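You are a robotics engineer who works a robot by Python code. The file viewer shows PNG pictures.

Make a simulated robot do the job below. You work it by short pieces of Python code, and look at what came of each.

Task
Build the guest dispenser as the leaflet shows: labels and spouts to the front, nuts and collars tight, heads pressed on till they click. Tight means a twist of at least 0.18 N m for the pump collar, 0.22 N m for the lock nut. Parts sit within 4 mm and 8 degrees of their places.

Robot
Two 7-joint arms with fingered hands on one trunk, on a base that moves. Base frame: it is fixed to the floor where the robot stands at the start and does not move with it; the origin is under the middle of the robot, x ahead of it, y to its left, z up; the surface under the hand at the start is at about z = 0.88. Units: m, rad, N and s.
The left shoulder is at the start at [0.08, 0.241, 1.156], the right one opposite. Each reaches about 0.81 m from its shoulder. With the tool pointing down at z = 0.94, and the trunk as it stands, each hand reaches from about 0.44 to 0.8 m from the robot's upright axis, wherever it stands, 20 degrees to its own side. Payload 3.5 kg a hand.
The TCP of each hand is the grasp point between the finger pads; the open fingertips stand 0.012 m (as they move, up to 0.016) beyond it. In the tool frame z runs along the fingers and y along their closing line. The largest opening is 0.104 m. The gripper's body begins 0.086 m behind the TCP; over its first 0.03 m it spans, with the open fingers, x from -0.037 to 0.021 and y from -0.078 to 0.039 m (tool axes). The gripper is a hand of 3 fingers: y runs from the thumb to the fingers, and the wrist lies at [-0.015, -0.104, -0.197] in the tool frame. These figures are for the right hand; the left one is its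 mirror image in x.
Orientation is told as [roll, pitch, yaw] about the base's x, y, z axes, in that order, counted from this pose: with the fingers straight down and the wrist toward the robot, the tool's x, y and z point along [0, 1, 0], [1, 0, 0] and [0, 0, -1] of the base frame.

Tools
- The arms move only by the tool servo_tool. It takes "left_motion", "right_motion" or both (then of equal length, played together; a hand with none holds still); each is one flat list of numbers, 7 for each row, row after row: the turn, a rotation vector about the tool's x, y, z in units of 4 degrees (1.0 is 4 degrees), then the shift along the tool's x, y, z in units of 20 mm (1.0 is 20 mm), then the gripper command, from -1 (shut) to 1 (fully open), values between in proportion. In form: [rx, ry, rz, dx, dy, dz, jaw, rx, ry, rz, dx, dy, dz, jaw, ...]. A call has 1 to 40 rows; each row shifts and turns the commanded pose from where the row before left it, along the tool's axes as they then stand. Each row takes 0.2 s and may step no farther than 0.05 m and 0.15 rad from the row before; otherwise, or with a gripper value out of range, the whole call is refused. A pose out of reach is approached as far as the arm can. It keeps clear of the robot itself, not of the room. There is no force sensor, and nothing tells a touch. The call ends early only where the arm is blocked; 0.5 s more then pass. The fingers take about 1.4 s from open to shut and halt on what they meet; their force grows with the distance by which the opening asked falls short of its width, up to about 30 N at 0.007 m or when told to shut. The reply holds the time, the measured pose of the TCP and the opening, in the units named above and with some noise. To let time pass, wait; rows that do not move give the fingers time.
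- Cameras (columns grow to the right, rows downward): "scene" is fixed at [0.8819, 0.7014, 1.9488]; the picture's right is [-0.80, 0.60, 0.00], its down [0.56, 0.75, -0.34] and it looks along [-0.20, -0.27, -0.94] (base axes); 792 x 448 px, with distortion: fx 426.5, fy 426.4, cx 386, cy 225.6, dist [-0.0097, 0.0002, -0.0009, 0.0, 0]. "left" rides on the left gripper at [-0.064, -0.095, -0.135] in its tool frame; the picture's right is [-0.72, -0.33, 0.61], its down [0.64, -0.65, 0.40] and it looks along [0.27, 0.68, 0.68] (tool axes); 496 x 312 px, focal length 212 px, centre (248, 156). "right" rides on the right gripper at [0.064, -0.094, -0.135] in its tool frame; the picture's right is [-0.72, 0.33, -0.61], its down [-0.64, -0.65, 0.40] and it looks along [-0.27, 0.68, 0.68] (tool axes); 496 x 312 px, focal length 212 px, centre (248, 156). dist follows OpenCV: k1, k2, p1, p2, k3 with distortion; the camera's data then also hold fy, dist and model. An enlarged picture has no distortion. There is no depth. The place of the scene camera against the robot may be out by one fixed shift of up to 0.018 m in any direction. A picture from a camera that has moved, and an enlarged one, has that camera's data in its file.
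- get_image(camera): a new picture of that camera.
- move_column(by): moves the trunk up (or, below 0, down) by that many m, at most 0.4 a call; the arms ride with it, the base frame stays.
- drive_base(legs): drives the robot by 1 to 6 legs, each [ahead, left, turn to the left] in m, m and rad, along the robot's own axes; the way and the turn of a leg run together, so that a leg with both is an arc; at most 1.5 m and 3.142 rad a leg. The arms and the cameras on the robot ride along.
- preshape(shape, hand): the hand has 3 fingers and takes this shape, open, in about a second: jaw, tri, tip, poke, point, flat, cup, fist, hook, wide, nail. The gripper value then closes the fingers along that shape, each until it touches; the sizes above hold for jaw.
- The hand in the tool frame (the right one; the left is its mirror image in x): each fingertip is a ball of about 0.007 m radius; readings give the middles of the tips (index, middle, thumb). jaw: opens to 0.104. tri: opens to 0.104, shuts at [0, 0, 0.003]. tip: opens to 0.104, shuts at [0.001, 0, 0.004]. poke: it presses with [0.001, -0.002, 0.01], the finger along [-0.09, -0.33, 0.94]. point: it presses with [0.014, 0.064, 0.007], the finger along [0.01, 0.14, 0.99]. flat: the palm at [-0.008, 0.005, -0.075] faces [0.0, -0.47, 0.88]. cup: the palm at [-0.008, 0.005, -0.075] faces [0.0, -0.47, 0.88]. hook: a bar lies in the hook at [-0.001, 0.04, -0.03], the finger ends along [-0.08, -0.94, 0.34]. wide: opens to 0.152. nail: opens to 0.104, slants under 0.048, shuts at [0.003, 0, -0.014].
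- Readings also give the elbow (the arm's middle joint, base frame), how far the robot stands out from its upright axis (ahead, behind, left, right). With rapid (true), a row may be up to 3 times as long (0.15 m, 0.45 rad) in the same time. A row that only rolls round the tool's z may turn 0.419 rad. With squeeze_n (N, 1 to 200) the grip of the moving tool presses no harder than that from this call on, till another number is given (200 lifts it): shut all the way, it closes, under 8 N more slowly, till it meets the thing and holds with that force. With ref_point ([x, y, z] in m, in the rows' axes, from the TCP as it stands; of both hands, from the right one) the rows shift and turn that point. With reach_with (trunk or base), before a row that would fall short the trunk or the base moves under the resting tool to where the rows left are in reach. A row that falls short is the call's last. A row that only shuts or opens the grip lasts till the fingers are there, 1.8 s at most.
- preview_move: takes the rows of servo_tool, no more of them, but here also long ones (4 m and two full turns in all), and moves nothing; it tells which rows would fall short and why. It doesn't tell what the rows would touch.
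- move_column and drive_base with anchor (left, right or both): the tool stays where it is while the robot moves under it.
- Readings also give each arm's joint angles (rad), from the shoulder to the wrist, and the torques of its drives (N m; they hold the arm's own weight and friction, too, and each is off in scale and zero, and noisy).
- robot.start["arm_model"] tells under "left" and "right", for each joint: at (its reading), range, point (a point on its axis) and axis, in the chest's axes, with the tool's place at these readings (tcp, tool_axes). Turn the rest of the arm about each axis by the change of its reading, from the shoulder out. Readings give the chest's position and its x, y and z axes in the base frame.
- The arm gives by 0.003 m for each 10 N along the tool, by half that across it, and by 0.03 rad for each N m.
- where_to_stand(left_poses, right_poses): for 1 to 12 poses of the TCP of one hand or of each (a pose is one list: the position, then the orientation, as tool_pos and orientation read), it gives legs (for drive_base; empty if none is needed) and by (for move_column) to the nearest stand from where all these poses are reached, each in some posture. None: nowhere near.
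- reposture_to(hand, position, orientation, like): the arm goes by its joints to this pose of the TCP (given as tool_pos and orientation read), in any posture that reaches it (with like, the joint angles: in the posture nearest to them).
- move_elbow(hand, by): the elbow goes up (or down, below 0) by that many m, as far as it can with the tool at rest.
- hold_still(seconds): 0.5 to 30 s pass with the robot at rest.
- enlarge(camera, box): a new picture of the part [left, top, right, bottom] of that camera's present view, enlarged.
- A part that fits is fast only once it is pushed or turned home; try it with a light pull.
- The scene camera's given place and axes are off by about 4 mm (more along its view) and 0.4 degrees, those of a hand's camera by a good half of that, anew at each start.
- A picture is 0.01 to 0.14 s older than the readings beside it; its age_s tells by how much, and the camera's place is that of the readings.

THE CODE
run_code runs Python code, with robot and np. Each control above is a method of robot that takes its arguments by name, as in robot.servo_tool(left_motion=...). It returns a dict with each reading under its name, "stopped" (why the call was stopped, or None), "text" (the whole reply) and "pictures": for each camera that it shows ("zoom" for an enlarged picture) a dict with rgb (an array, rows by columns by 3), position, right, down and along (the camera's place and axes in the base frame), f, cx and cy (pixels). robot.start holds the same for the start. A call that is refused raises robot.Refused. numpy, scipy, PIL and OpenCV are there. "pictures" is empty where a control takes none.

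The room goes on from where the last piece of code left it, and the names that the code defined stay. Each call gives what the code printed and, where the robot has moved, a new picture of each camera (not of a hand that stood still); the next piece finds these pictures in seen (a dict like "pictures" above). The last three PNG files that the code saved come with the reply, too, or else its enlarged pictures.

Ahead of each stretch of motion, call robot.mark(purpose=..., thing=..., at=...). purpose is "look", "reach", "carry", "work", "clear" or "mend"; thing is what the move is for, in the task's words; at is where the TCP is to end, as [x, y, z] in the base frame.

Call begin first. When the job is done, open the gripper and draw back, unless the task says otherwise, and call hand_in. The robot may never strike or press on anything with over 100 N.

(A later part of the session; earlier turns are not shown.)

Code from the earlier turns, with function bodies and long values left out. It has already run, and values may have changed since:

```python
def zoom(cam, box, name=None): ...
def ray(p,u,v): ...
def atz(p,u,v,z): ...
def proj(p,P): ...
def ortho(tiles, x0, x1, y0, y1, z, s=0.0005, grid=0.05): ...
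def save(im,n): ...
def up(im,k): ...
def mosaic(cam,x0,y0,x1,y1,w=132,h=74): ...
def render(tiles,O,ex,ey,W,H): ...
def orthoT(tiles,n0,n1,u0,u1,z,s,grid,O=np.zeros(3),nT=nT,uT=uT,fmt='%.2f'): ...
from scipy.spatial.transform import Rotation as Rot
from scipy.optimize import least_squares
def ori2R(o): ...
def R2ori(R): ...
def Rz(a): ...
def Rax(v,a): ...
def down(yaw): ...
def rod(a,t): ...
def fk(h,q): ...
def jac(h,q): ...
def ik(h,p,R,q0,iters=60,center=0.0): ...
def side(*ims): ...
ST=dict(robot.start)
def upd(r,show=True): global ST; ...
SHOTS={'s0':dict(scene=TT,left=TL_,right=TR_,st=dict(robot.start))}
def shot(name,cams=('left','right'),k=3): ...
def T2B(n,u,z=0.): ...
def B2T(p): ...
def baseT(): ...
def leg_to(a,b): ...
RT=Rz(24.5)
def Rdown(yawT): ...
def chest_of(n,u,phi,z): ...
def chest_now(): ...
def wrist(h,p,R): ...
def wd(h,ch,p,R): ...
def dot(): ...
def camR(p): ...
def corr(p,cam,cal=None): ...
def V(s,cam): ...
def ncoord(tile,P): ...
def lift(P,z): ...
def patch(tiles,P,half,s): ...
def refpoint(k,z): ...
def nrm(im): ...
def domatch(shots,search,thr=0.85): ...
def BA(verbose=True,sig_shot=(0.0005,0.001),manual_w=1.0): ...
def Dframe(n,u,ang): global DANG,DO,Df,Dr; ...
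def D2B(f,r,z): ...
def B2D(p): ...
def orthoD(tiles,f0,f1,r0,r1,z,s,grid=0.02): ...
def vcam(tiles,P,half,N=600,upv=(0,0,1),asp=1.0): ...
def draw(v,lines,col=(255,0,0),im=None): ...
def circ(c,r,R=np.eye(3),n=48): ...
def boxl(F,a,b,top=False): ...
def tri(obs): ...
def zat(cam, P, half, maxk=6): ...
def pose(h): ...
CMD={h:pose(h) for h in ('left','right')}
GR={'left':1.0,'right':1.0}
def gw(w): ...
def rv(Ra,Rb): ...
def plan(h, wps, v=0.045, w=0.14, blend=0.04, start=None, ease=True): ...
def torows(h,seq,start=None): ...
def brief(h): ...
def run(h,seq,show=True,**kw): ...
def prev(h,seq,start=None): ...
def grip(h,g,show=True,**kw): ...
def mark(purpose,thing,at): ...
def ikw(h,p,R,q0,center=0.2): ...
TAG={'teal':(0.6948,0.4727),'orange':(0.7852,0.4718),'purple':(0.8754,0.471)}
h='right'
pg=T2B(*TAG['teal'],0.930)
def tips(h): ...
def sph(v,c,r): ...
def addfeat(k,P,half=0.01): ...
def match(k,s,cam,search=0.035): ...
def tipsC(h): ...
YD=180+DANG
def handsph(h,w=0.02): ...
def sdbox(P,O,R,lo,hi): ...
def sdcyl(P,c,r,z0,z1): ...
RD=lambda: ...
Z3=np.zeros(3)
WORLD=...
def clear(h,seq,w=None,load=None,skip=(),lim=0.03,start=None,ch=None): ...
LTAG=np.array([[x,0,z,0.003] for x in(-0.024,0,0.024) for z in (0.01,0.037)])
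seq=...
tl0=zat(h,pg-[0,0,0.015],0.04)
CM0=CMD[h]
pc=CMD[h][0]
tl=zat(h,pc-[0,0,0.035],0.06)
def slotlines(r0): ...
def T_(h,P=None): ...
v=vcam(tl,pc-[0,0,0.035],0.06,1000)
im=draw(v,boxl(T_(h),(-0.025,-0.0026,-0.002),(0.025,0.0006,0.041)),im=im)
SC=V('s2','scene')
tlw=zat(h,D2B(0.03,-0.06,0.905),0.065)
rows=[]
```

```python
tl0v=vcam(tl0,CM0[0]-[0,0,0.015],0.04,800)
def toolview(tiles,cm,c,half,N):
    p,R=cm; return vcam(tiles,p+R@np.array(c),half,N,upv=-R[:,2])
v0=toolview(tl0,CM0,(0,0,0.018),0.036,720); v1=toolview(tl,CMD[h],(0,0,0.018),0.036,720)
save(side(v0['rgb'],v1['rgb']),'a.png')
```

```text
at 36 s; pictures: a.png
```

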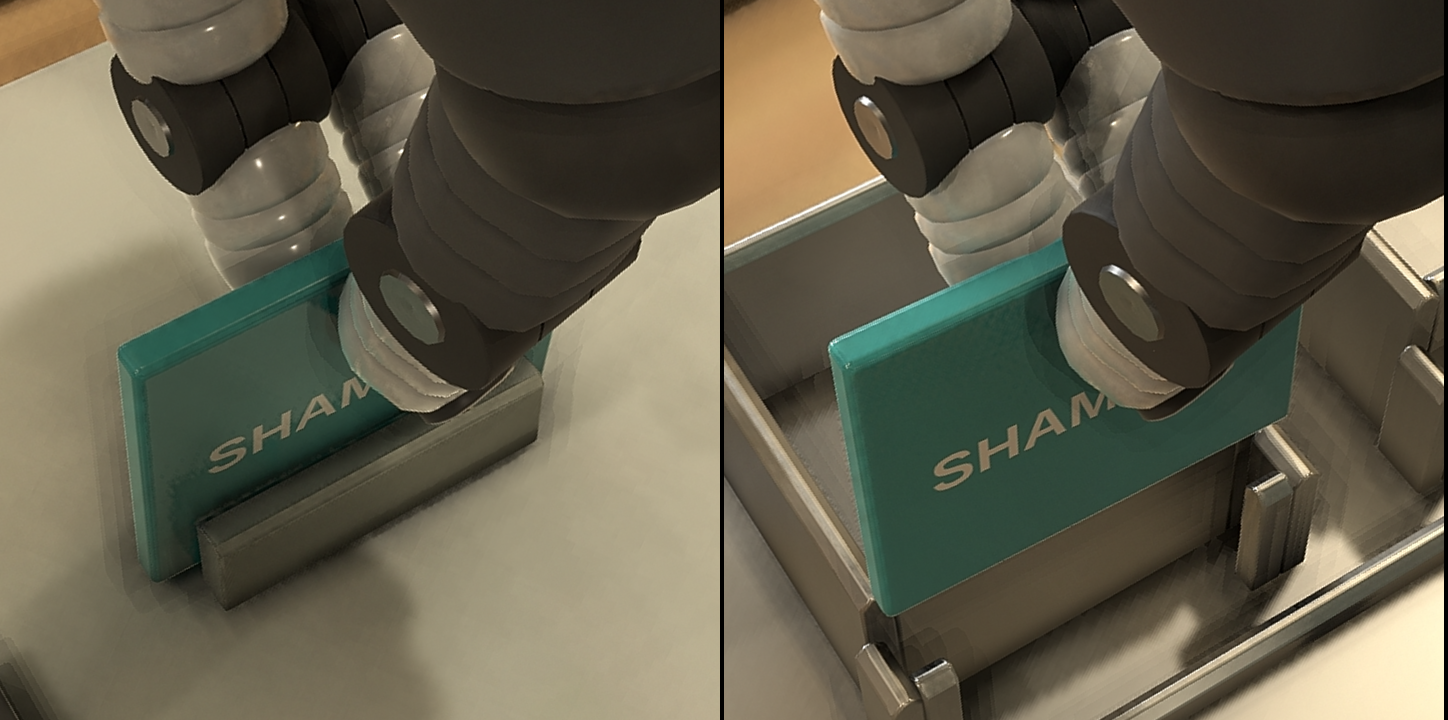

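```python
def fitpose(obs,p0,R_0,pri=None,extra0=(),verbose=True):
    # obs: list of (view, model point or (a,b) line [or function of extra], (u,v))
    def tf(x): return p0+R_0@x[:3],R_0@Rot.from_rotvec(x[3:6]).as_matrix()
    def res(x):
        p,R=tf(x); out=[]
        for vw,m,uv in obs:
            m=np.array(m(x[6:]) if callable(m) else m,float); sc=np.linalg.norm(p-vw['position'])/vw['f']/0.00025
            if vw['position'][2]>1.9: sc*=0.6
            q=proj(vw,p+np.atleast_2d(m)@R.T)
            if m.ndim==1: out+=list((q[0]-uv)*sc)
            else:
                d=q[1]-q[0]; d/=np.linalg.norm(d); e=np.array(uv)-q[0]; out.append((d[0]*e[1]-d[1]*e[0])*sc)
        res.n=len(out)
        return np.r_[out,pri(x,p,R) if pri else []]
    s=least_squares(res,np.r_[np.zeros(6),extra0],x_scale=0.001); sd=np.sqrt(np.diag(np.linalg.pinv(s.jac.T@s.jac)))
    if verbose: print('fit mm',(s.x[:3]*1000).round(2),'deg',np.degrees(s.x[3:6]).round(2),'extra',(s.x[6:]*1000).round(2),'sd',(sd[:3]*1000).round(2),np.degrees(sd[3:6]).round(2),'res',s.fun.round(1))
    return tf(s.x)+(s.x[6:],)
# tag model in tool-like axes: origin top centre, x left, y back, z down
def tagobs(vw,tbl,tfl,bfl,bfr=None,redge=None,tedge=None,H=None,Tk=None):
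    Hh=(lambda e:e[0]) if H is None else (lambda e:H); Tt=(lambda e:e[1]/2) if Tk is None else (lambda e:Tk/2); W=0.025
    o=[(vw,lambda e:(W,Tt(e),0),tbl),(vw,lambda e:(W,-Tt(e),0),tfl),(vw,lambda e:(W,-Tt(e),Hh(e)),bfl)]
    if bfr: o.append((vw,lambda e:(-W,-Tt(e),Hh(e)),bfr))
    if redge: o.append((vw,lambda e:((-W,-Tt(e),0),(-W,-Tt(e),Hh(e))),redge))
    if tedge: o.append((vw,lambda e:((W,Tt(e),0),(-W,Tt(e),0)),tedge))
    return o
p0,Rr,ex=fitpose(tagobs(v0,(116,350),(136,378),(158,585),None,(551,330),(344,240)),*CM0,pri=lambda x,p,R:[(p[2]-0.932)/0.0007,(p[2]-x[6]-0.889)/0.0007,x[4]/0.003],extra0=(0.043,0.0035))
p1,R1,ex1=fitpose(tagobs(v1,(105,346),(124,374),(167,619),(566,416),(579,305),(338,238)),*CMD[h],pri=lambda x,p,R:[(x[2]+0.002)/0.0007,(x[6]-ex[0])/0.0005,(x[7]-ex[1])/0.0003],extra0=ex)
print('top',B2D(p1).round(4),'bottom',B2D(p1+R1@[0,0,ex1[0]]).round(4))
```

```text
fit mm [ 0.13 -1.58 -1.66] deg [-5.51 -0.05  0.33] extra [42.47  3.29] sd [0.21 0.5  0.63] [0.76 0.16 0.51] res [ 0.6  0.1  0.  -0.1 -0.8  0.3  0.2  0.4 -0.5  0.3 -0.3]
fit mm [ 0.98 -1.69 -2.2 ] deg [1.38 0.01 1.84] extra [42.44  3.46] sd [0.23 0.46 0.62] [0.63 0.37 0.46] res [ 0.1  0.  -0.4 -0.4  0.5 -0.  -0.3 -0.  -0.1 -0.5 -0.3 -0.1  0.6]
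top [ 0.0337 -0.079   0.9742] bottom [ 0.0347 -0.079   0.9318]
at 36 s; pictures: none, as the robot has not moved
```

```python
c=B2T(D2B(0,0.0013,0)); Dframe(c[0],c[1],-7.55)
def inhand(h,p,R): pc,Rc=CMD[h]; return Rc.T@(p-pc),Rc.T@R
def toolfor(ih,p,R): Rt=R@ih[1].T; return p-Rt@ih[0],Rt
IH=inhand(h,p1+R1@[0,0,ex1[0]],R1)
def tagdown(IH,r0):
    Rg=Rdown(YD)
    return [(*toolfor(IH,D2B(0.0316,r0,0.928),Rg),None,0.012),(*toolfor(IH,D2B(0.0314,r0,0.920),Rg),None,0.008),(*toolfor(IH,D2B(0.0301,r0,0.916),Rg),None,0.006),(*toolfor(IH,D2B(0.0301,r0,0.8935),Rg),None,0.008)]
seq=plan(h,tagdown(IH,-0.078),blend=0.002); prev(h,seq); run(h,seq)
tl=zat(h,CMD[h][0]-[0,0,0.02],0.04); v2=toolview(tl,CMD[h],(0,0,0.018),0.036,720)
def taglines(p,R,H=0.0425,Tk=0.0034): return boxl(lambda x,y,z:p+R@np.array([x,y,z]),(-0.025,-Tk/2,-H),(0.025,Tk/2,0))
save(side(v2['rgb'],draw(v2,taglines(D2B(0.0301,-0.078,0.8935),Rdown(YD)))),'a.png')
```

```text
6 rows: every row is in reach
right fingertips at the last pose, as now bent (base frame): [[0.846, 0.299, 0.93], [0.841, 0.314, 0.93], [0.858, 0.308, 0.932]]
t 37.3 right T [ 0.8985 -0.0748  0.9344] D [ 0.0277 -0.079   0.9344] oriT [-1.000e-01 -1.200e+00  1.745e+02] w 0.0014 | err mm [-0.9 -1.8  0.6] deg [ 0.08 -0.16  0.21] 
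   q [1.122, 0.307, -1.267, 1.576, 0.396, -1.819, 1.705] tq [13.46, -1.95, 4.27, 2.56, -0.45, 0.36, 0.02] el [0.99 0.21 1.11] chest z 1.2589 stopped: None
at 37 s; pictures: scene, right, a.png
```

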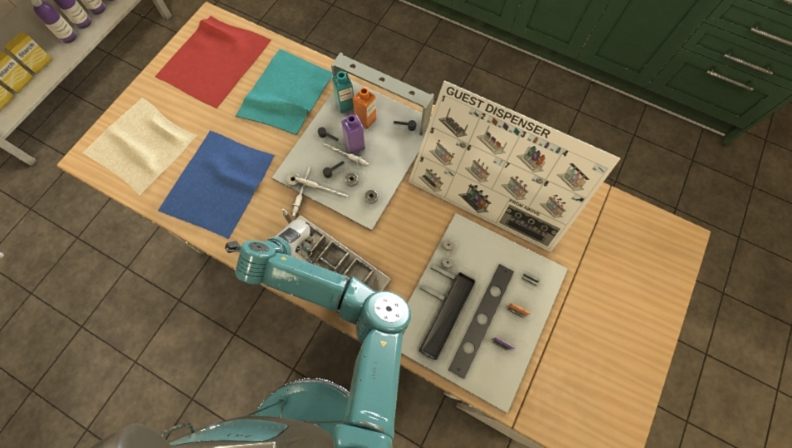

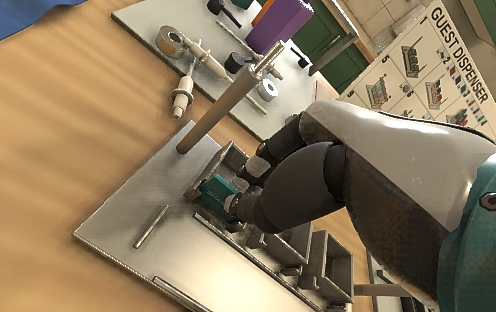

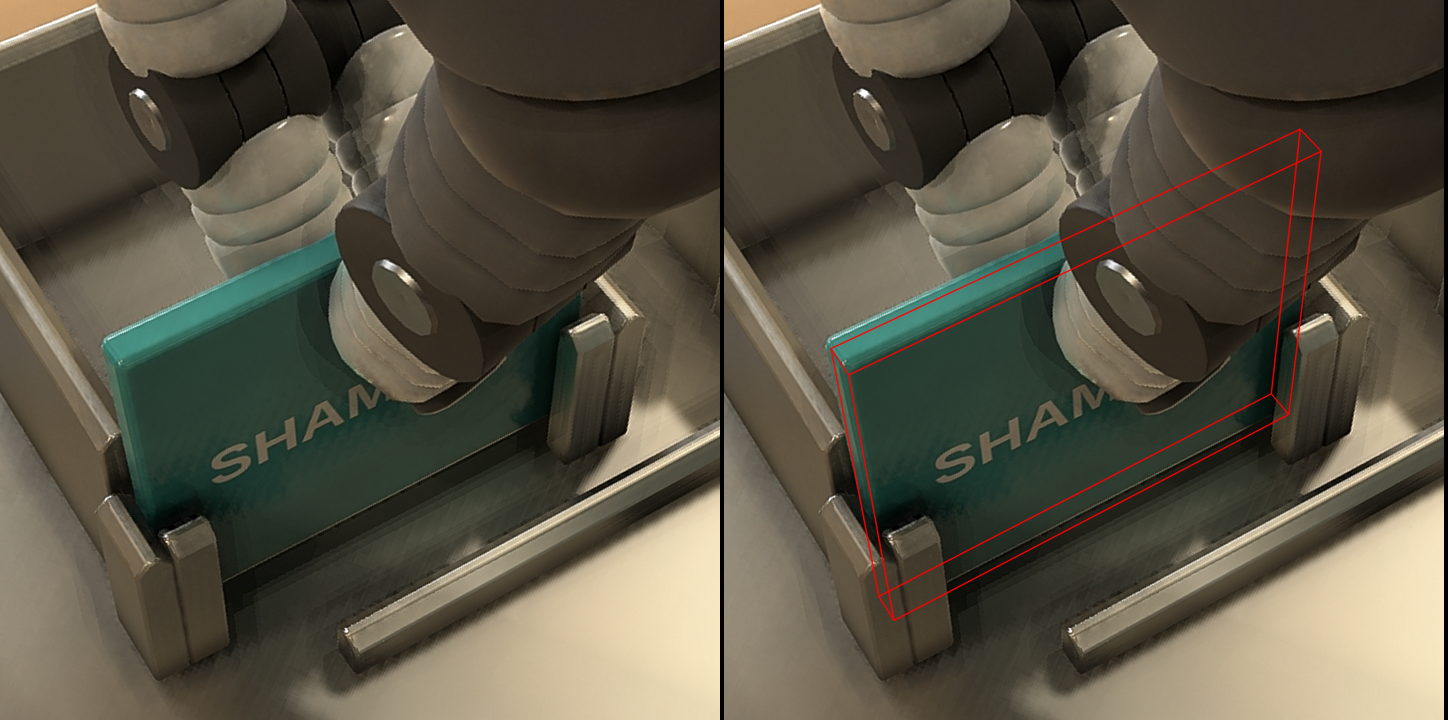

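```python
def fetch_tag(name,r0):
    pg=T2B(TAG[name][0]-0.002,TAG[name][1]-0.0003,0.930); del WORLD['tag'+name]
    mark('reach',name+' tag',pg)
    p=CMD[h][0]
    seq=plan(h,[(p+[0,0,0.055],None,None,0.04),(D2B(-0.095,0.11,0.995),Rdown(YD+3),None),(pg+[0,0,0.055],Rdown(180),None),(pg,None,None,0.025)],blend=0.04)
    clear(h,seq,skip=('wells','table')); r=prev(h,seq)
    assert 'every row is in reach' in r['text']
    run(h,seq)
    mark('carry',name+' tag',D2B(0.029,r0,0.934))
    grip(h,-1,squeeze_n=14); print(ST['right_fingertips'])
    seq=plan(h,[(pg+[0,0,0.068],None,None,0.04),(D2B(-0.10,0.125,0.998),Rdown(YD+2),None)]+([(D2B(-0.045,0.068,0.995),Rdown(YD+2),None)] if r0>0.05 else [])+[(D2B(0.0295,r0+0.001,0.992),Rdown(YD+1.8),None),(D2B(0.0295,r0+0.001,0.970),None,None,0.02)],blend=0.045)
    clear(h,seq,load=LTAG); r=prev(h,seq)
    assert 'every row is in reach' in r['text']
    run(h,seq); print(ST['right_fingertips'])
    tl=zat(h,CMD[h][0]-[0,0,0.03],0.05); return tl
mark('clear','teal tag',CMD[h][0]+[0,0,0.05])
grip(h,gw(0.028),show=False)
tl=fetch_tag('purple',0.0)
v1=toolview(tl,CMD[h],(0,0,0.018),0.036,720)
save(side(v1['rgb'],orthoD(tl,0.012,0.052,-0.045,0.045,0.9135,0.000125,0.01)),'a.png')
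```

```text
clear: {'postL': (27, 1, 'z-0.09')} wrist dist 0.31..0.45 rows 18
18 rows: every row is in reach
right fingertips at the last pose, as now bent (base frame): [[0.583, 0.776, 0.926], [0.577, 0.791, 0.926], [0.62, 0.799, 0.927]]
t 42.7 right T [0.871  0.4705 0.9301] D [-0.0712  0.4579  0.9301] oriT [1.000e-01 2.000e-01 1.799e+02] w 0.0281 | err mm [-2.4 -0.2  0.1] deg [ 0.04 -0.23 -0.12] 
   q [0.915, 2.016, -1.611, 2.044, 0.531, -0.421, 1.466] tq [1.28, 11.13, 3.77, -0.86, -0.21, 0.04, 0.03] el [1.15 0.57 1.33] chest z 1.2584 stopped: None
t 44.8 right T [0.8711 0.4702 0.9304] D [-0.071   0.4577  0.9304] oriT [1.0e-01 2.0e-01 1.8e+02] w 0.0 | err mm [-2.3 -0.5  0.4] deg [ 0.04 -0.23 -0.  ] 
   q [0.913, 2.016, -1.611, 2.046, 0.531, -0.422, 1.464] tq [0.47, 11.73, 4.06, -0.72, -0.1, 0.18, -0.02] el [1.15 0.57 1.33] chest z 1.2584 stopped: None
[[0.0056, 0.0043, 0.0031], [-0.0113, 0.0034, 0.0037], [0.0, -0.0104, 0.003]]
clear: {'table': (4, 1, 'load'), 'wells': (8, 16, 'load')} wrist dist 0.31..0.37 rows 16
16 rows: every row is in reach
right fingertips at the last pose, as now bent (base frame): [[0.826, 0.374, 0.967], [0.82, 0.391, 0.966], [0.837, 0.384, 0.967]]
t 48.4 right T [0.9097 0.003  0.9707] D [ 2.850e-02 -4.000e-04  9.707e-01] oriT [-1.000e-01 -2.000e-01  1.745e+02] w 0.0 | err mm [-1.1 -1.2  0.7] deg [-0.    0.18  0.25] 
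   q [1.04, 0.531, -1.131, 1.943, 0.431, -1.974, 1.672] tq [11.31, 0.13, 4.25, 2.47, -0.44, 0.12, -0.04] el [0.98 0.28 1.11] chest z 1.2585 stopped: None
[[0.0059, 0.0042, 0.0044], [-0.0118, 0.0026, 0.0045], [0.0014, -0.0089, 0.0031]]
at 48 s; pictures: scene, right, a.png
```

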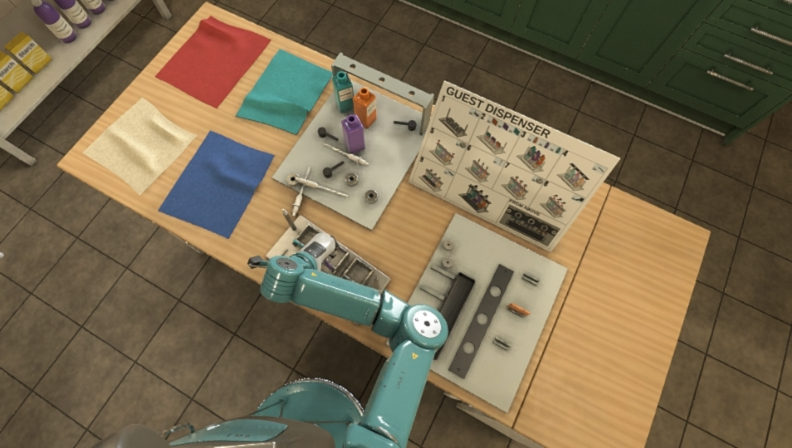

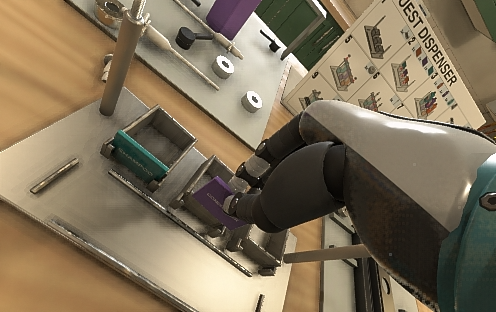

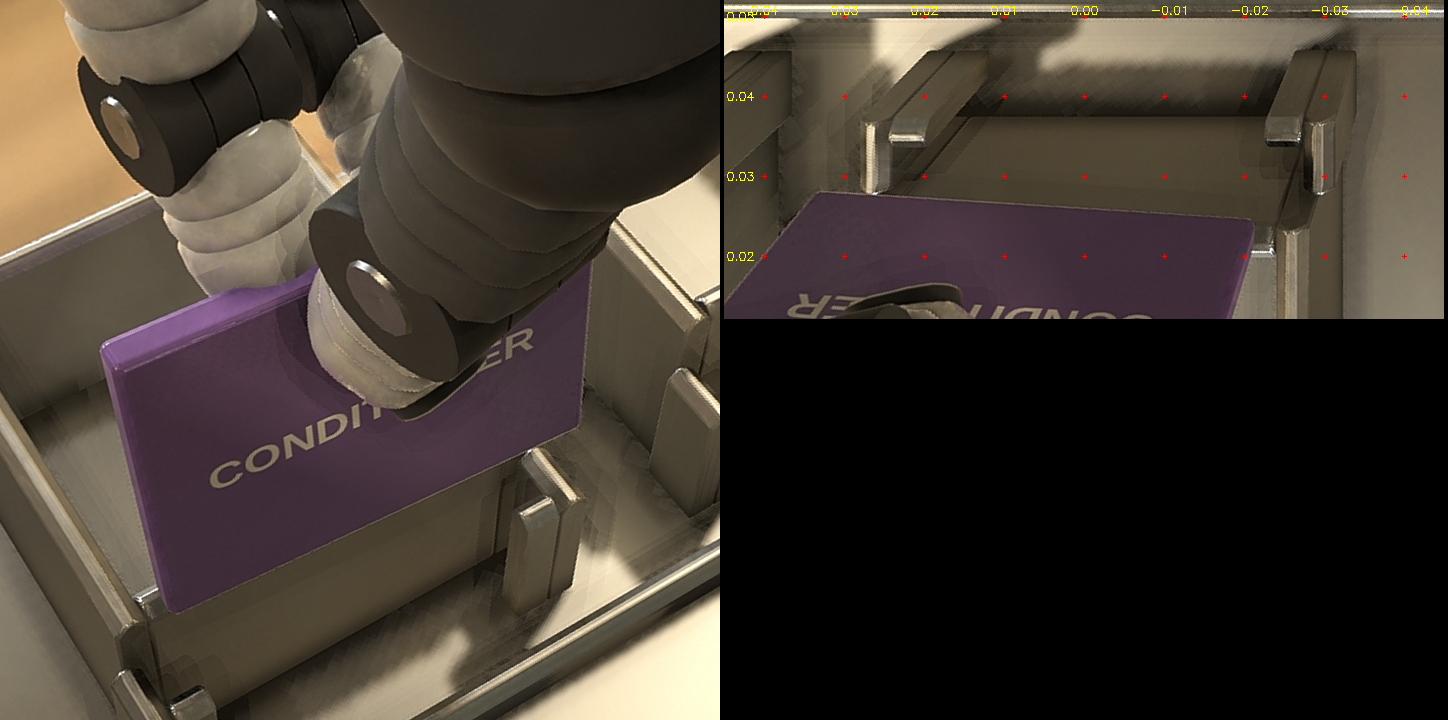

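```python
MOUNT={}
for hh in ('left','right'):
    Ms=[ori2R(SHOTS[s]['st'][hh+'_orientation']).T@camR(SHOTS[s][hh][0]) for s in SHOTS if hh in SHOTS[s]]
    ps=[ori2R(SHOTS[s]['st'][hh+'_orientation']).T@(SHOTS[s][hh][0]['position']-SHOTS[s]['st'][hh+'_tool_pos']) for s in SHOTS if hh in SHOTS[s]]
    Rm=Rot.from_matrix(Ms).mean().as_matrix(); print(hh,np.mean(ps,0).round(4),Rm.T.round(4))
    MOUNT[hh]=(np.array([0.0642 if hh=='right' else -0.0642,-0.0945,-0.1353]),Rm)
def fix(tiles,h,cm=None):
    p,R=CMD[h] if cm is None else cm; out=[]
    for t in tiles:
        q=dict(t); q['position']=p+R@MOUNT[h][0]; q['right'],q['down'],q['along']=(R@MOUNT[h][1]).T; out.append(corr(q,h))
    return out
def zc(h,P,half): return fix(zat(h,P,half),h)
tlc=fix(tl,h); print('reported minus commanded cam',(B2D(tl[0]['position'])-B2D(tlc[0]['position']))*1000)
v1=toolview(tlc,CMD[h],(0,0,0.018),0.036,720)
save(side(v1['rgb'],np.vstack([orthoD(tlc,0.012,0.052,-0.045,0.045,z,0.000125,0.01) for z in (0.9135,0.892)])),'a.png')
```

```text
left [-0.0642 -0.095  -0.1351] [[-0.7191 -0.3262  0.6136]
 [ 0.6414 -0.6514  0.4053]
 [ 0.2675  0.685   0.6777]]
right [ 0.0648 -0.0948 -0.1358] [[-0.7191  0.3262 -0.6136]
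 [-0.6408 -0.6528  0.404 ]
 [-0.2688  0.6837  0.6784]]
reported minus commanded cam [-0.07217493 -2.13696575  0.69959945]
at 48 s; pictures: a.png
```

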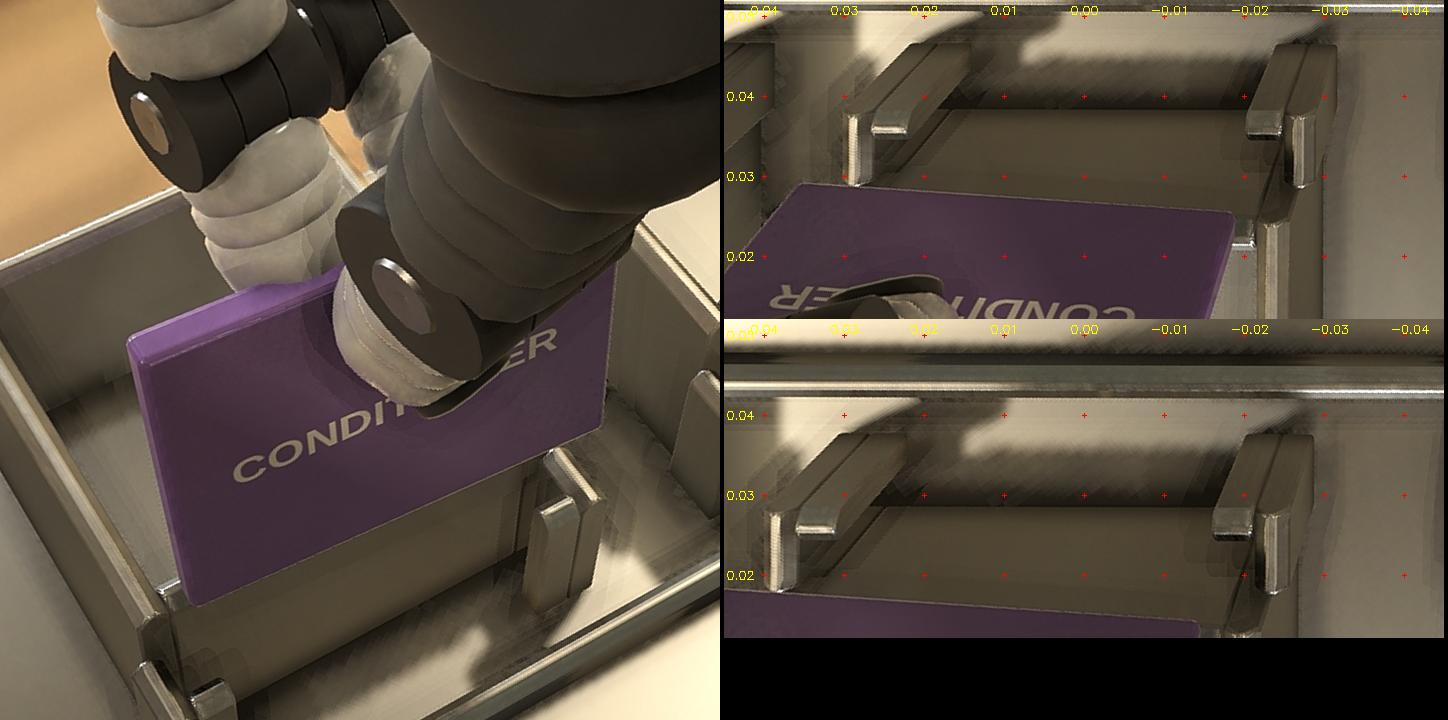

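```python
def tagfit(v1,*pk):
    p1,R1,ex1=fitpose(tagobs(v1,*pk,H=0.0425,Tk=0.0034),*CMD[h],pri=lambda x,p,R:[(x[2]+0.002)/0.0008])
    print('bottom',B2D(p1+R1@[0,0,0.0425]).round(4)); return inhand(h,p1+R1@[0,0,0.0425],R1)
def tagdown(IH,f0,r0):
    Rg=Rdown(YD)
    return [(*toolfor(IH,D2B(f0+0.0014,r0,0.927),Rg),None,0.012),(*toolfor(IH,D2B(f0+0.0012,r0,0.920),Rg),None,0.008),(*toolfor(IH,D2B(f0-0.0001,r0,0.916),Rg),None,0.006),(*toolfor(IH,D2B(f0-0.0001,r0,0.893),Rg),None,0.008)]
IH=tagfit(v1,(127,337),(142,363),(198,606),(602,427),(616,262),(240,289))
seq=plan(h,tagdown(IH,0.0316,0.0007),blend=0.002); r=prev(h,seq)
if 'every row is in reach' in r['text']:
    run(h,seq)
    tl=zc(h,CMD[h][0]-[0,0,0.02],0.04); v2=toolview(tl,CMD[h],(0,0,0.018),0.036,500); save(v2['rgb'],'a.png')
```

```text
fit mm [-1.4  -2.07 -1.02] deg [ 2.52 -1.41  6.19] extra [] sd [0.25 0.47 0.67] [0.49 0.34 0.5 ] res [-0.1 -0.3 -0.2 -0.1 -0.9  1.   0.2 -1.1  0.9 -0.2  1.2]
bottom [0.0334 0.0035 0.9286]
7 rows: every row is in reach
right fingertips at the last pose, as now bent (base frame): [[0.826, 0.372, 0.931], [0.82, 0.389, 0.931], [0.836, 0.382, 0.932]]
t 50.1 right T [0.9104 0.0012 0.9335] D [ 0.0295 -0.0021  0.9335] oriT [  1.3  -2.6 178.9] w 0.0 | err mm [-0.2 -1.1 -1.1] deg [-0.04 -0.03  0.24] 
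   q [0.97, 0.56, -1.192, 1.944, 0.321, -1.841, 1.667] tq [10.66, -0.9, 3.99, 3.69, -0.29, 0.53, 0.09] el [0.99 0.29 1.1 ] chest z 1.2585 stopped: None
at 50 s; pictures: scene, right, a.png
```

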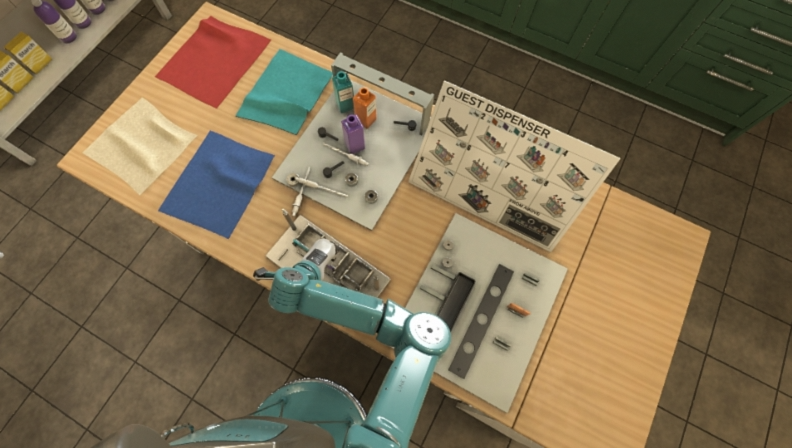

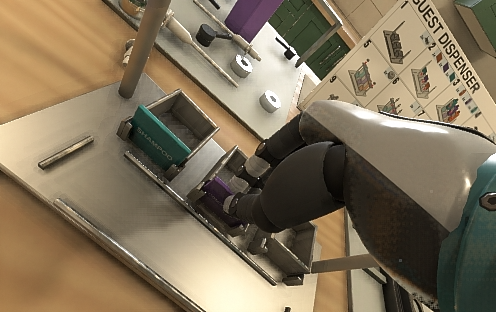

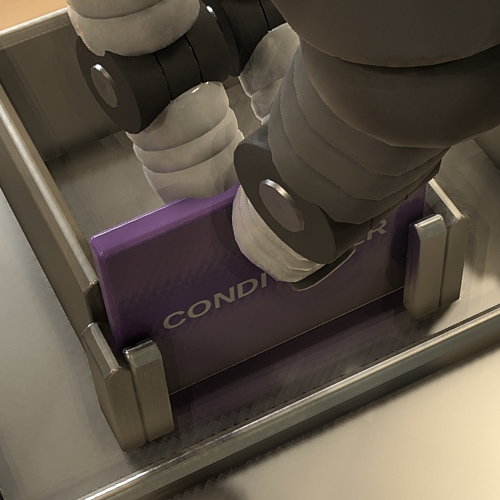

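```python
mark('clear','purple tag',CMD[h][0]+[0,0,0.05])
grip(h,gw(0.028),show=False)
tl=fetch_tag('orange',0.078)
tlc=fix(tl,h); print('reported minus commanded cam',(B2D(tl[0]['position'])-B2D(tlc[0]['position']))*1000)
v1=toolview(tlc,CMD[h],(0,0,0.018),0.036,720)
save(side(v1['rgb'],np.vstack([orthoD(tlc,0.012,0.052,0.033,0.123,z,0.000125,0.01) for z in (0.9135,0.892)])),'a.png')
```

```text
clear: {} wrist dist 0.35..0.42 rows 16
16 rows: every row is in reach
right fingertips at the last pose, as now bent (base frame): [[0.501, 0.739, 0.926], [0.494, 0.755, 0.926], [0.538, 0.763, 0.927]]
t 55.3 right T [0.7825 0.4725 0.9305] D [-0.1592  0.4484  0.9305] oriT [ 1.000e-01  1.000e-01 -1.799e+02] w 0.0276 | err mm [-0.7  1.   0.5] deg [-0.06 -0.15  0.11] 
   q [0.672, 1.829, -1.276, 1.719, 0.97, -0.38, 1.082] tq [2.96, 14.63, 4.62, -2.07, -0.07, 0.42, -0.06] el [1.1  0.56 1.3 ] chest z 1.2575 stopped: None
t 57.2 right T [0.782  0.4724 0.9309] D [-0.1597  0.4482  0.9309] oriT [ 1.000e-01  1.000e-01 -1.799e+02] w 0.0 | err mm [-1.2  0.9  0.9] deg [-0.08 -0.1   0.11] 
   q [0.674, 1.829, -1.274, 1.719, 0.969, -0.382, 1.084] tq [3.32, 15.47, 3.92, -1.19, -0.12, 0.24, 0.02] el [1.1  0.56 1.3 ] chest z 1.2575 stopped: None
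[[0.0069, 0.0056, 0.0051], [-0.0111, 0.005, 0.0031], [0.0003, -0.0095, 0.0032]]
clear: {'table': (4, 1, 'load'), 'wells': (8, 15, 'load'), 'postR': (23, 15, 'z-0.07')} wrist dist 0.31..0.42 rows 15
15 rows: every row is in reach
right fingertips at the last pose, as now bent (base frame): [[0.802, 0.447, 0.965], [0.796, 0.464, 0.966], [0.813, 0.459, 0.967]]
t 60.6 right T [0.9208 0.0788 0.9676] D [0.0296 0.0763 0.9676] oriT [-1.000e-01 -1.000e-01  1.742e+02] w 0.0 | err mm [-0.2 -2.7 -2.4] deg [ 0.04  0.07 -0.09] 
   q [0.904, 0.754, -1.047, 2.204, 0.442, -1.99, 1.684] tq [9.69, 3.71, 4.38, 2.42, -0.41, 0.12, -0.01] el [0.98 0.35 1.11] chest z 1.2584 stopped: None
[[0.0035, 0.005, 0.0037], [-0.0111, 0.005, 0.0031], [-0.0009, -0.0088, 0.0034]]
reported minus commanded cam [ 2.74206918 -3.72988863 -1.29907128]
at 61 s; pictures: scene, right, a.png
```

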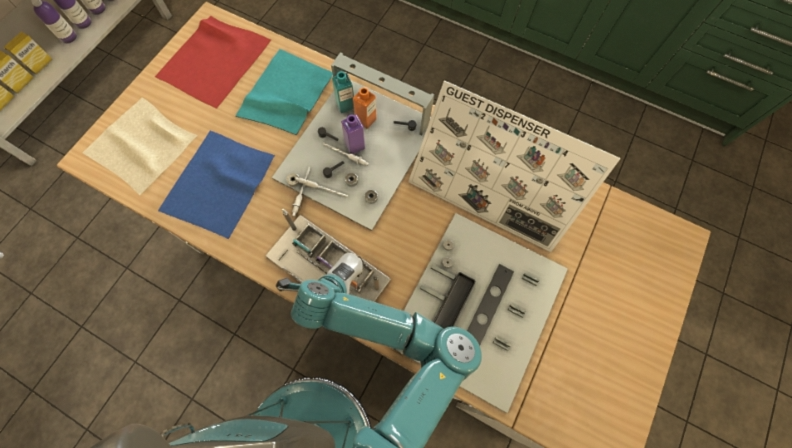

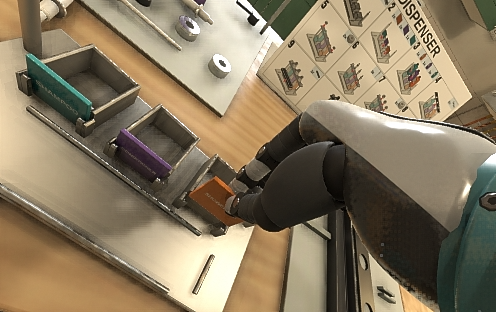

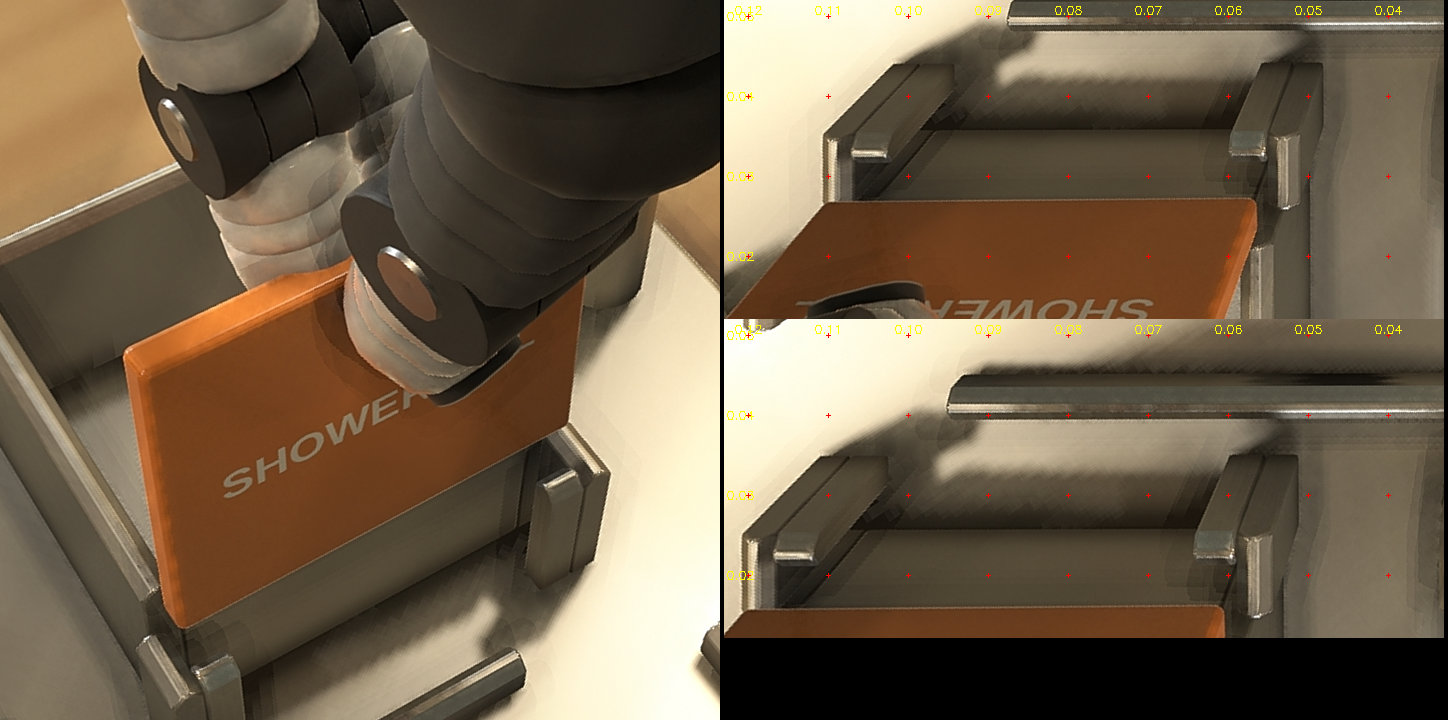

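```python
IH=tagfit(v1,(123,349),(142,376),(187,631),(567,424),(583,290),(235,295))
Rg=Rdown(YD)
seq=plan(h,[(*toolfor(IH,D2B(0.0325,0.080,0.926),Rg),None,0.012),(*toolfor(IH,D2B(0.0325,0.080,0.919),Rg),None,0.008)],blend=0.002); r=prev(h,seq)
if 'every row is in reach' in r['text']:
    run(h,seq)
    tl=zat(h,CMD[h][0]-[0,0,0.03],0.05); tlc=fix(tl,h); print('reported minus commanded cam',(B2D(tl[0]['position'])-B2D(tlc[0]['position']))*1000)
    v1=toolview(tlc,CMD[h],(0,0,0.018),0.036,720)
    save(side(v1['rgb'],np.vstack([orthoD(tlc,0.012,0.052,0.033,0.123,z,0.000125,0.01) for z in (0.9135,0.919)])),'a.png')
```

```text
fit mm [-0.37 -1.48 -1.24] deg [ 3.22  1.19 -0.14] extra [] sd [0.25 0.49 0.69] [0.48 0.32 0.47] res [ 0.1  0.2  0.1 -0.5 -1.2  0.9  0.6 -1.   0.3 -0.1  1. ]
bottom [0.0334 0.0786 0.9288]
3 rows: every row is in reach
right fingertips at the last pose, as now bent (base frame): [[0.802, 0.451, 0.957], [0.797, 0.466, 0.957], [0.814, 0.46, 0.957]]
t 61.6 right T [0.9234 0.0804 0.9616] D [0.032  0.0781 0.9616] oriT [ -1.3  -3.3 172.2] w 0.0 | err mm [ 0.8 -1.6  1.3] deg [ 0.06  0.07 -0.15] 
   q [1.0, 0.756, -1.213, 2.194, 0.435, -2.002, 1.805] tq [9.54, 1.98, 4.44, 1.95, -0.45, -0.18, 0.06] el [0.98 0.34 1.12] chest z 1.2579 stopped: None
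reported minus commanded cam [-0.21380758 -2.49844053  0.34211728]
at 62 s; pictures: scene, right, a.png
```

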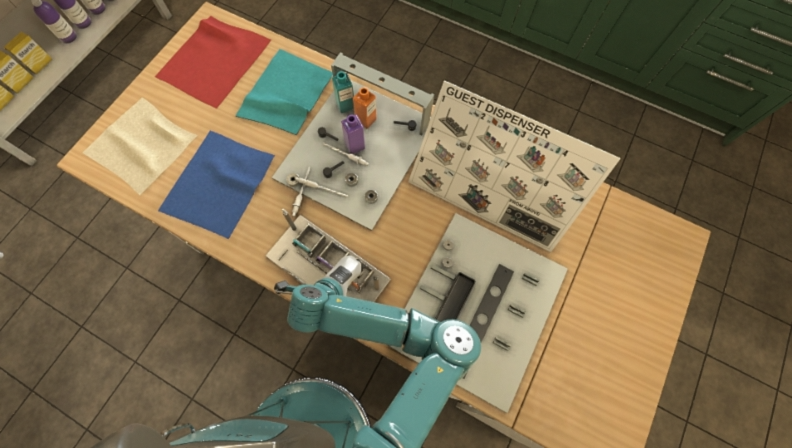

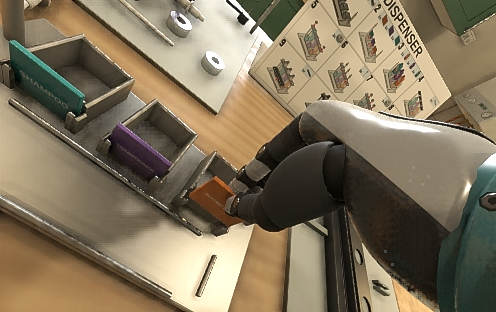

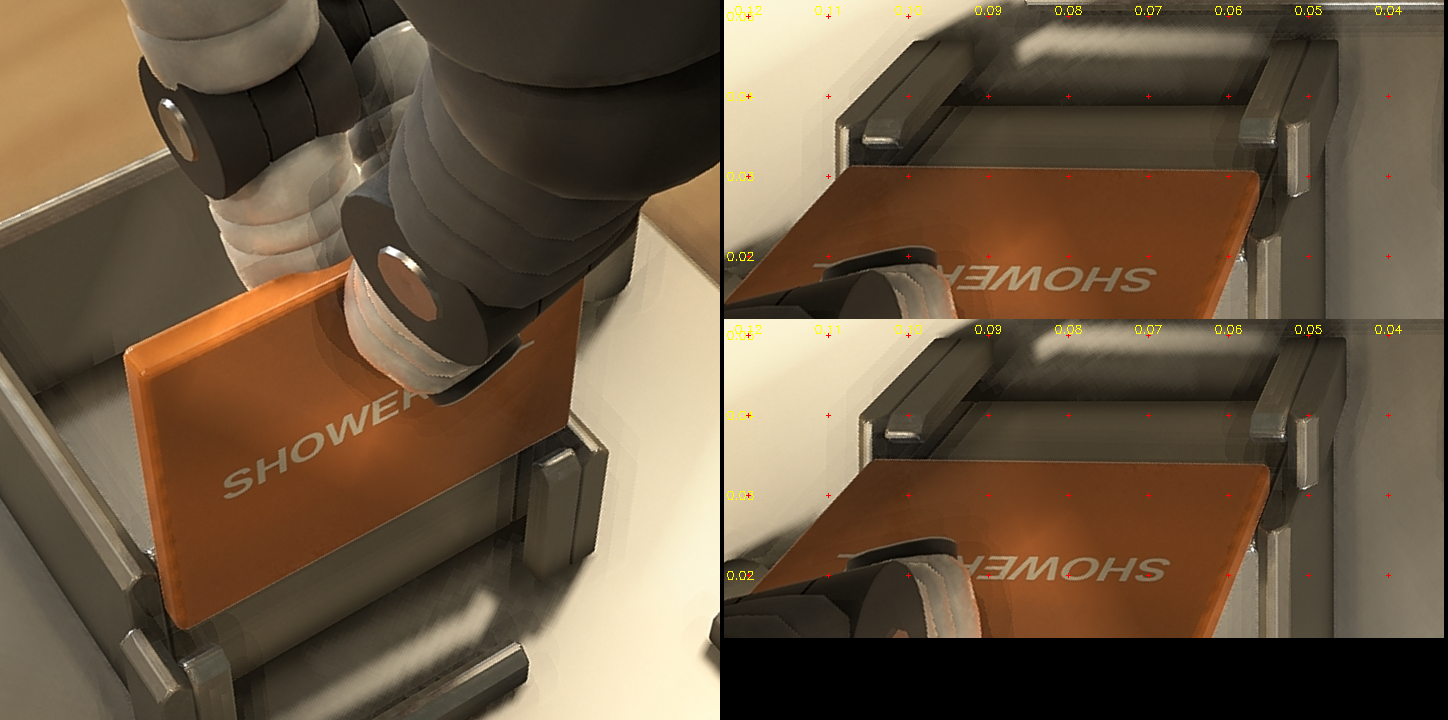

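```python
seq=plan(h,[(*toolfor(IH,D2B(0.0305,0.0792,0.9165),Rg),None,0.005),(*toolfor(IH,D2B(0.0305,0.0790,0.893),Rg),None,0.008)],blend=0.001); r=prev(h,seq)
if 'every row is in reach' in r['text']:
    run(h,seq)
    tl=zc(h,CMD[h][0]-[0,0,0.02],0.04); v2=toolview(tl,CMD[h],(0,0,0.018),0.036,500); 
    tl2=zc(h,D2B(0.03,-0.04,0.91),0.08); save(side(v2['rgb'],vcam(tl2,D2B(0.03,-0.04,0.91),0.08,900,asp=0.56)['rgb']),'a.png')
```

```text
4 rows: every row is in reach
right fingertips at the last pose, as now bent (base frame): [[0.8, 0.45, 0.931], [0.796, 0.464, 0.931], [0.812, 0.459, 0.931]]
t 62.8 right T [0.9199 0.0808 0.933 ] D [0.0285 0.0781 0.933 ] oriT [ -1.3  -3.3 172.2] w 0.0 | err mm [-0.5 -0.5 -1.3] deg [ 0.06  0.07 -0.15] 
   q [0.953, 0.756, -1.243, 2.149, 0.377, -1.939, 1.813] tq [9.86, 2.38, 4.19, 2.42, -0.47, 0.01, -0.03] el [0.98 0.35 1.11] chest z 1.258 stopped: None
at 63 s; pictures: scene, right, a.png
```

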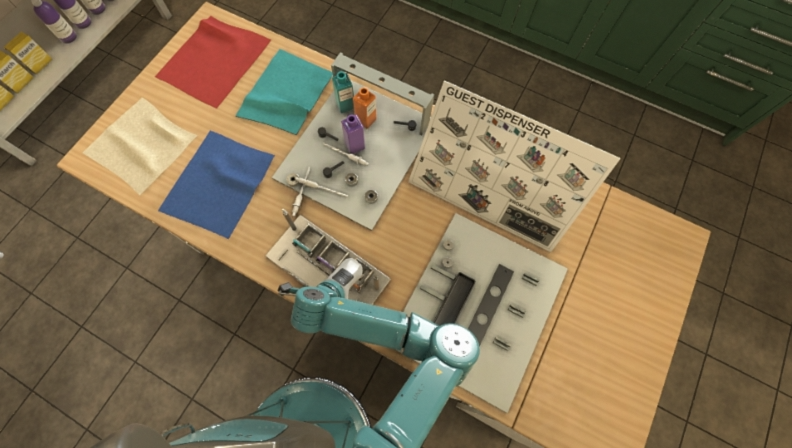

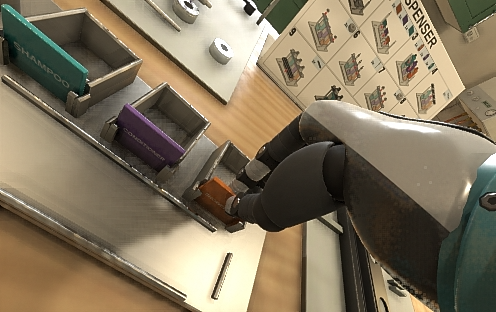

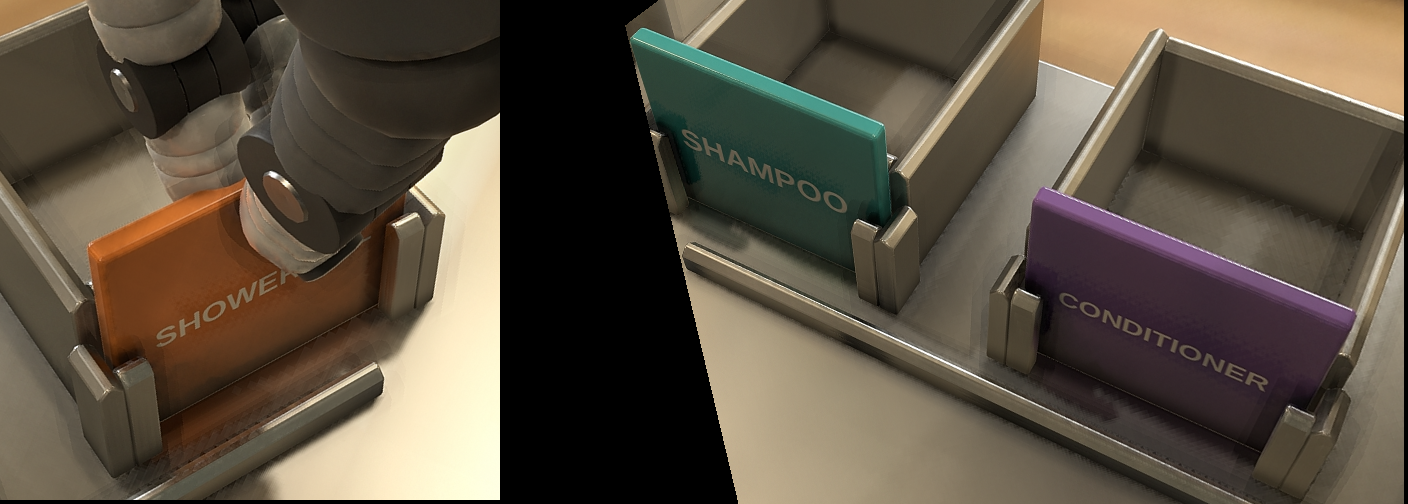

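```python
SC=V('s2','scene')
save(np.vstack([side(*[orthoT(t,0.395,0.615,-0.26,-0.07,z,0.00036,0.02) for t in (SC,V('s0','right'),V('s1','right'))]) for z in (1.0255,0.999)]),'a.png')
```

```text
at 63 s; pictures: a.png
```

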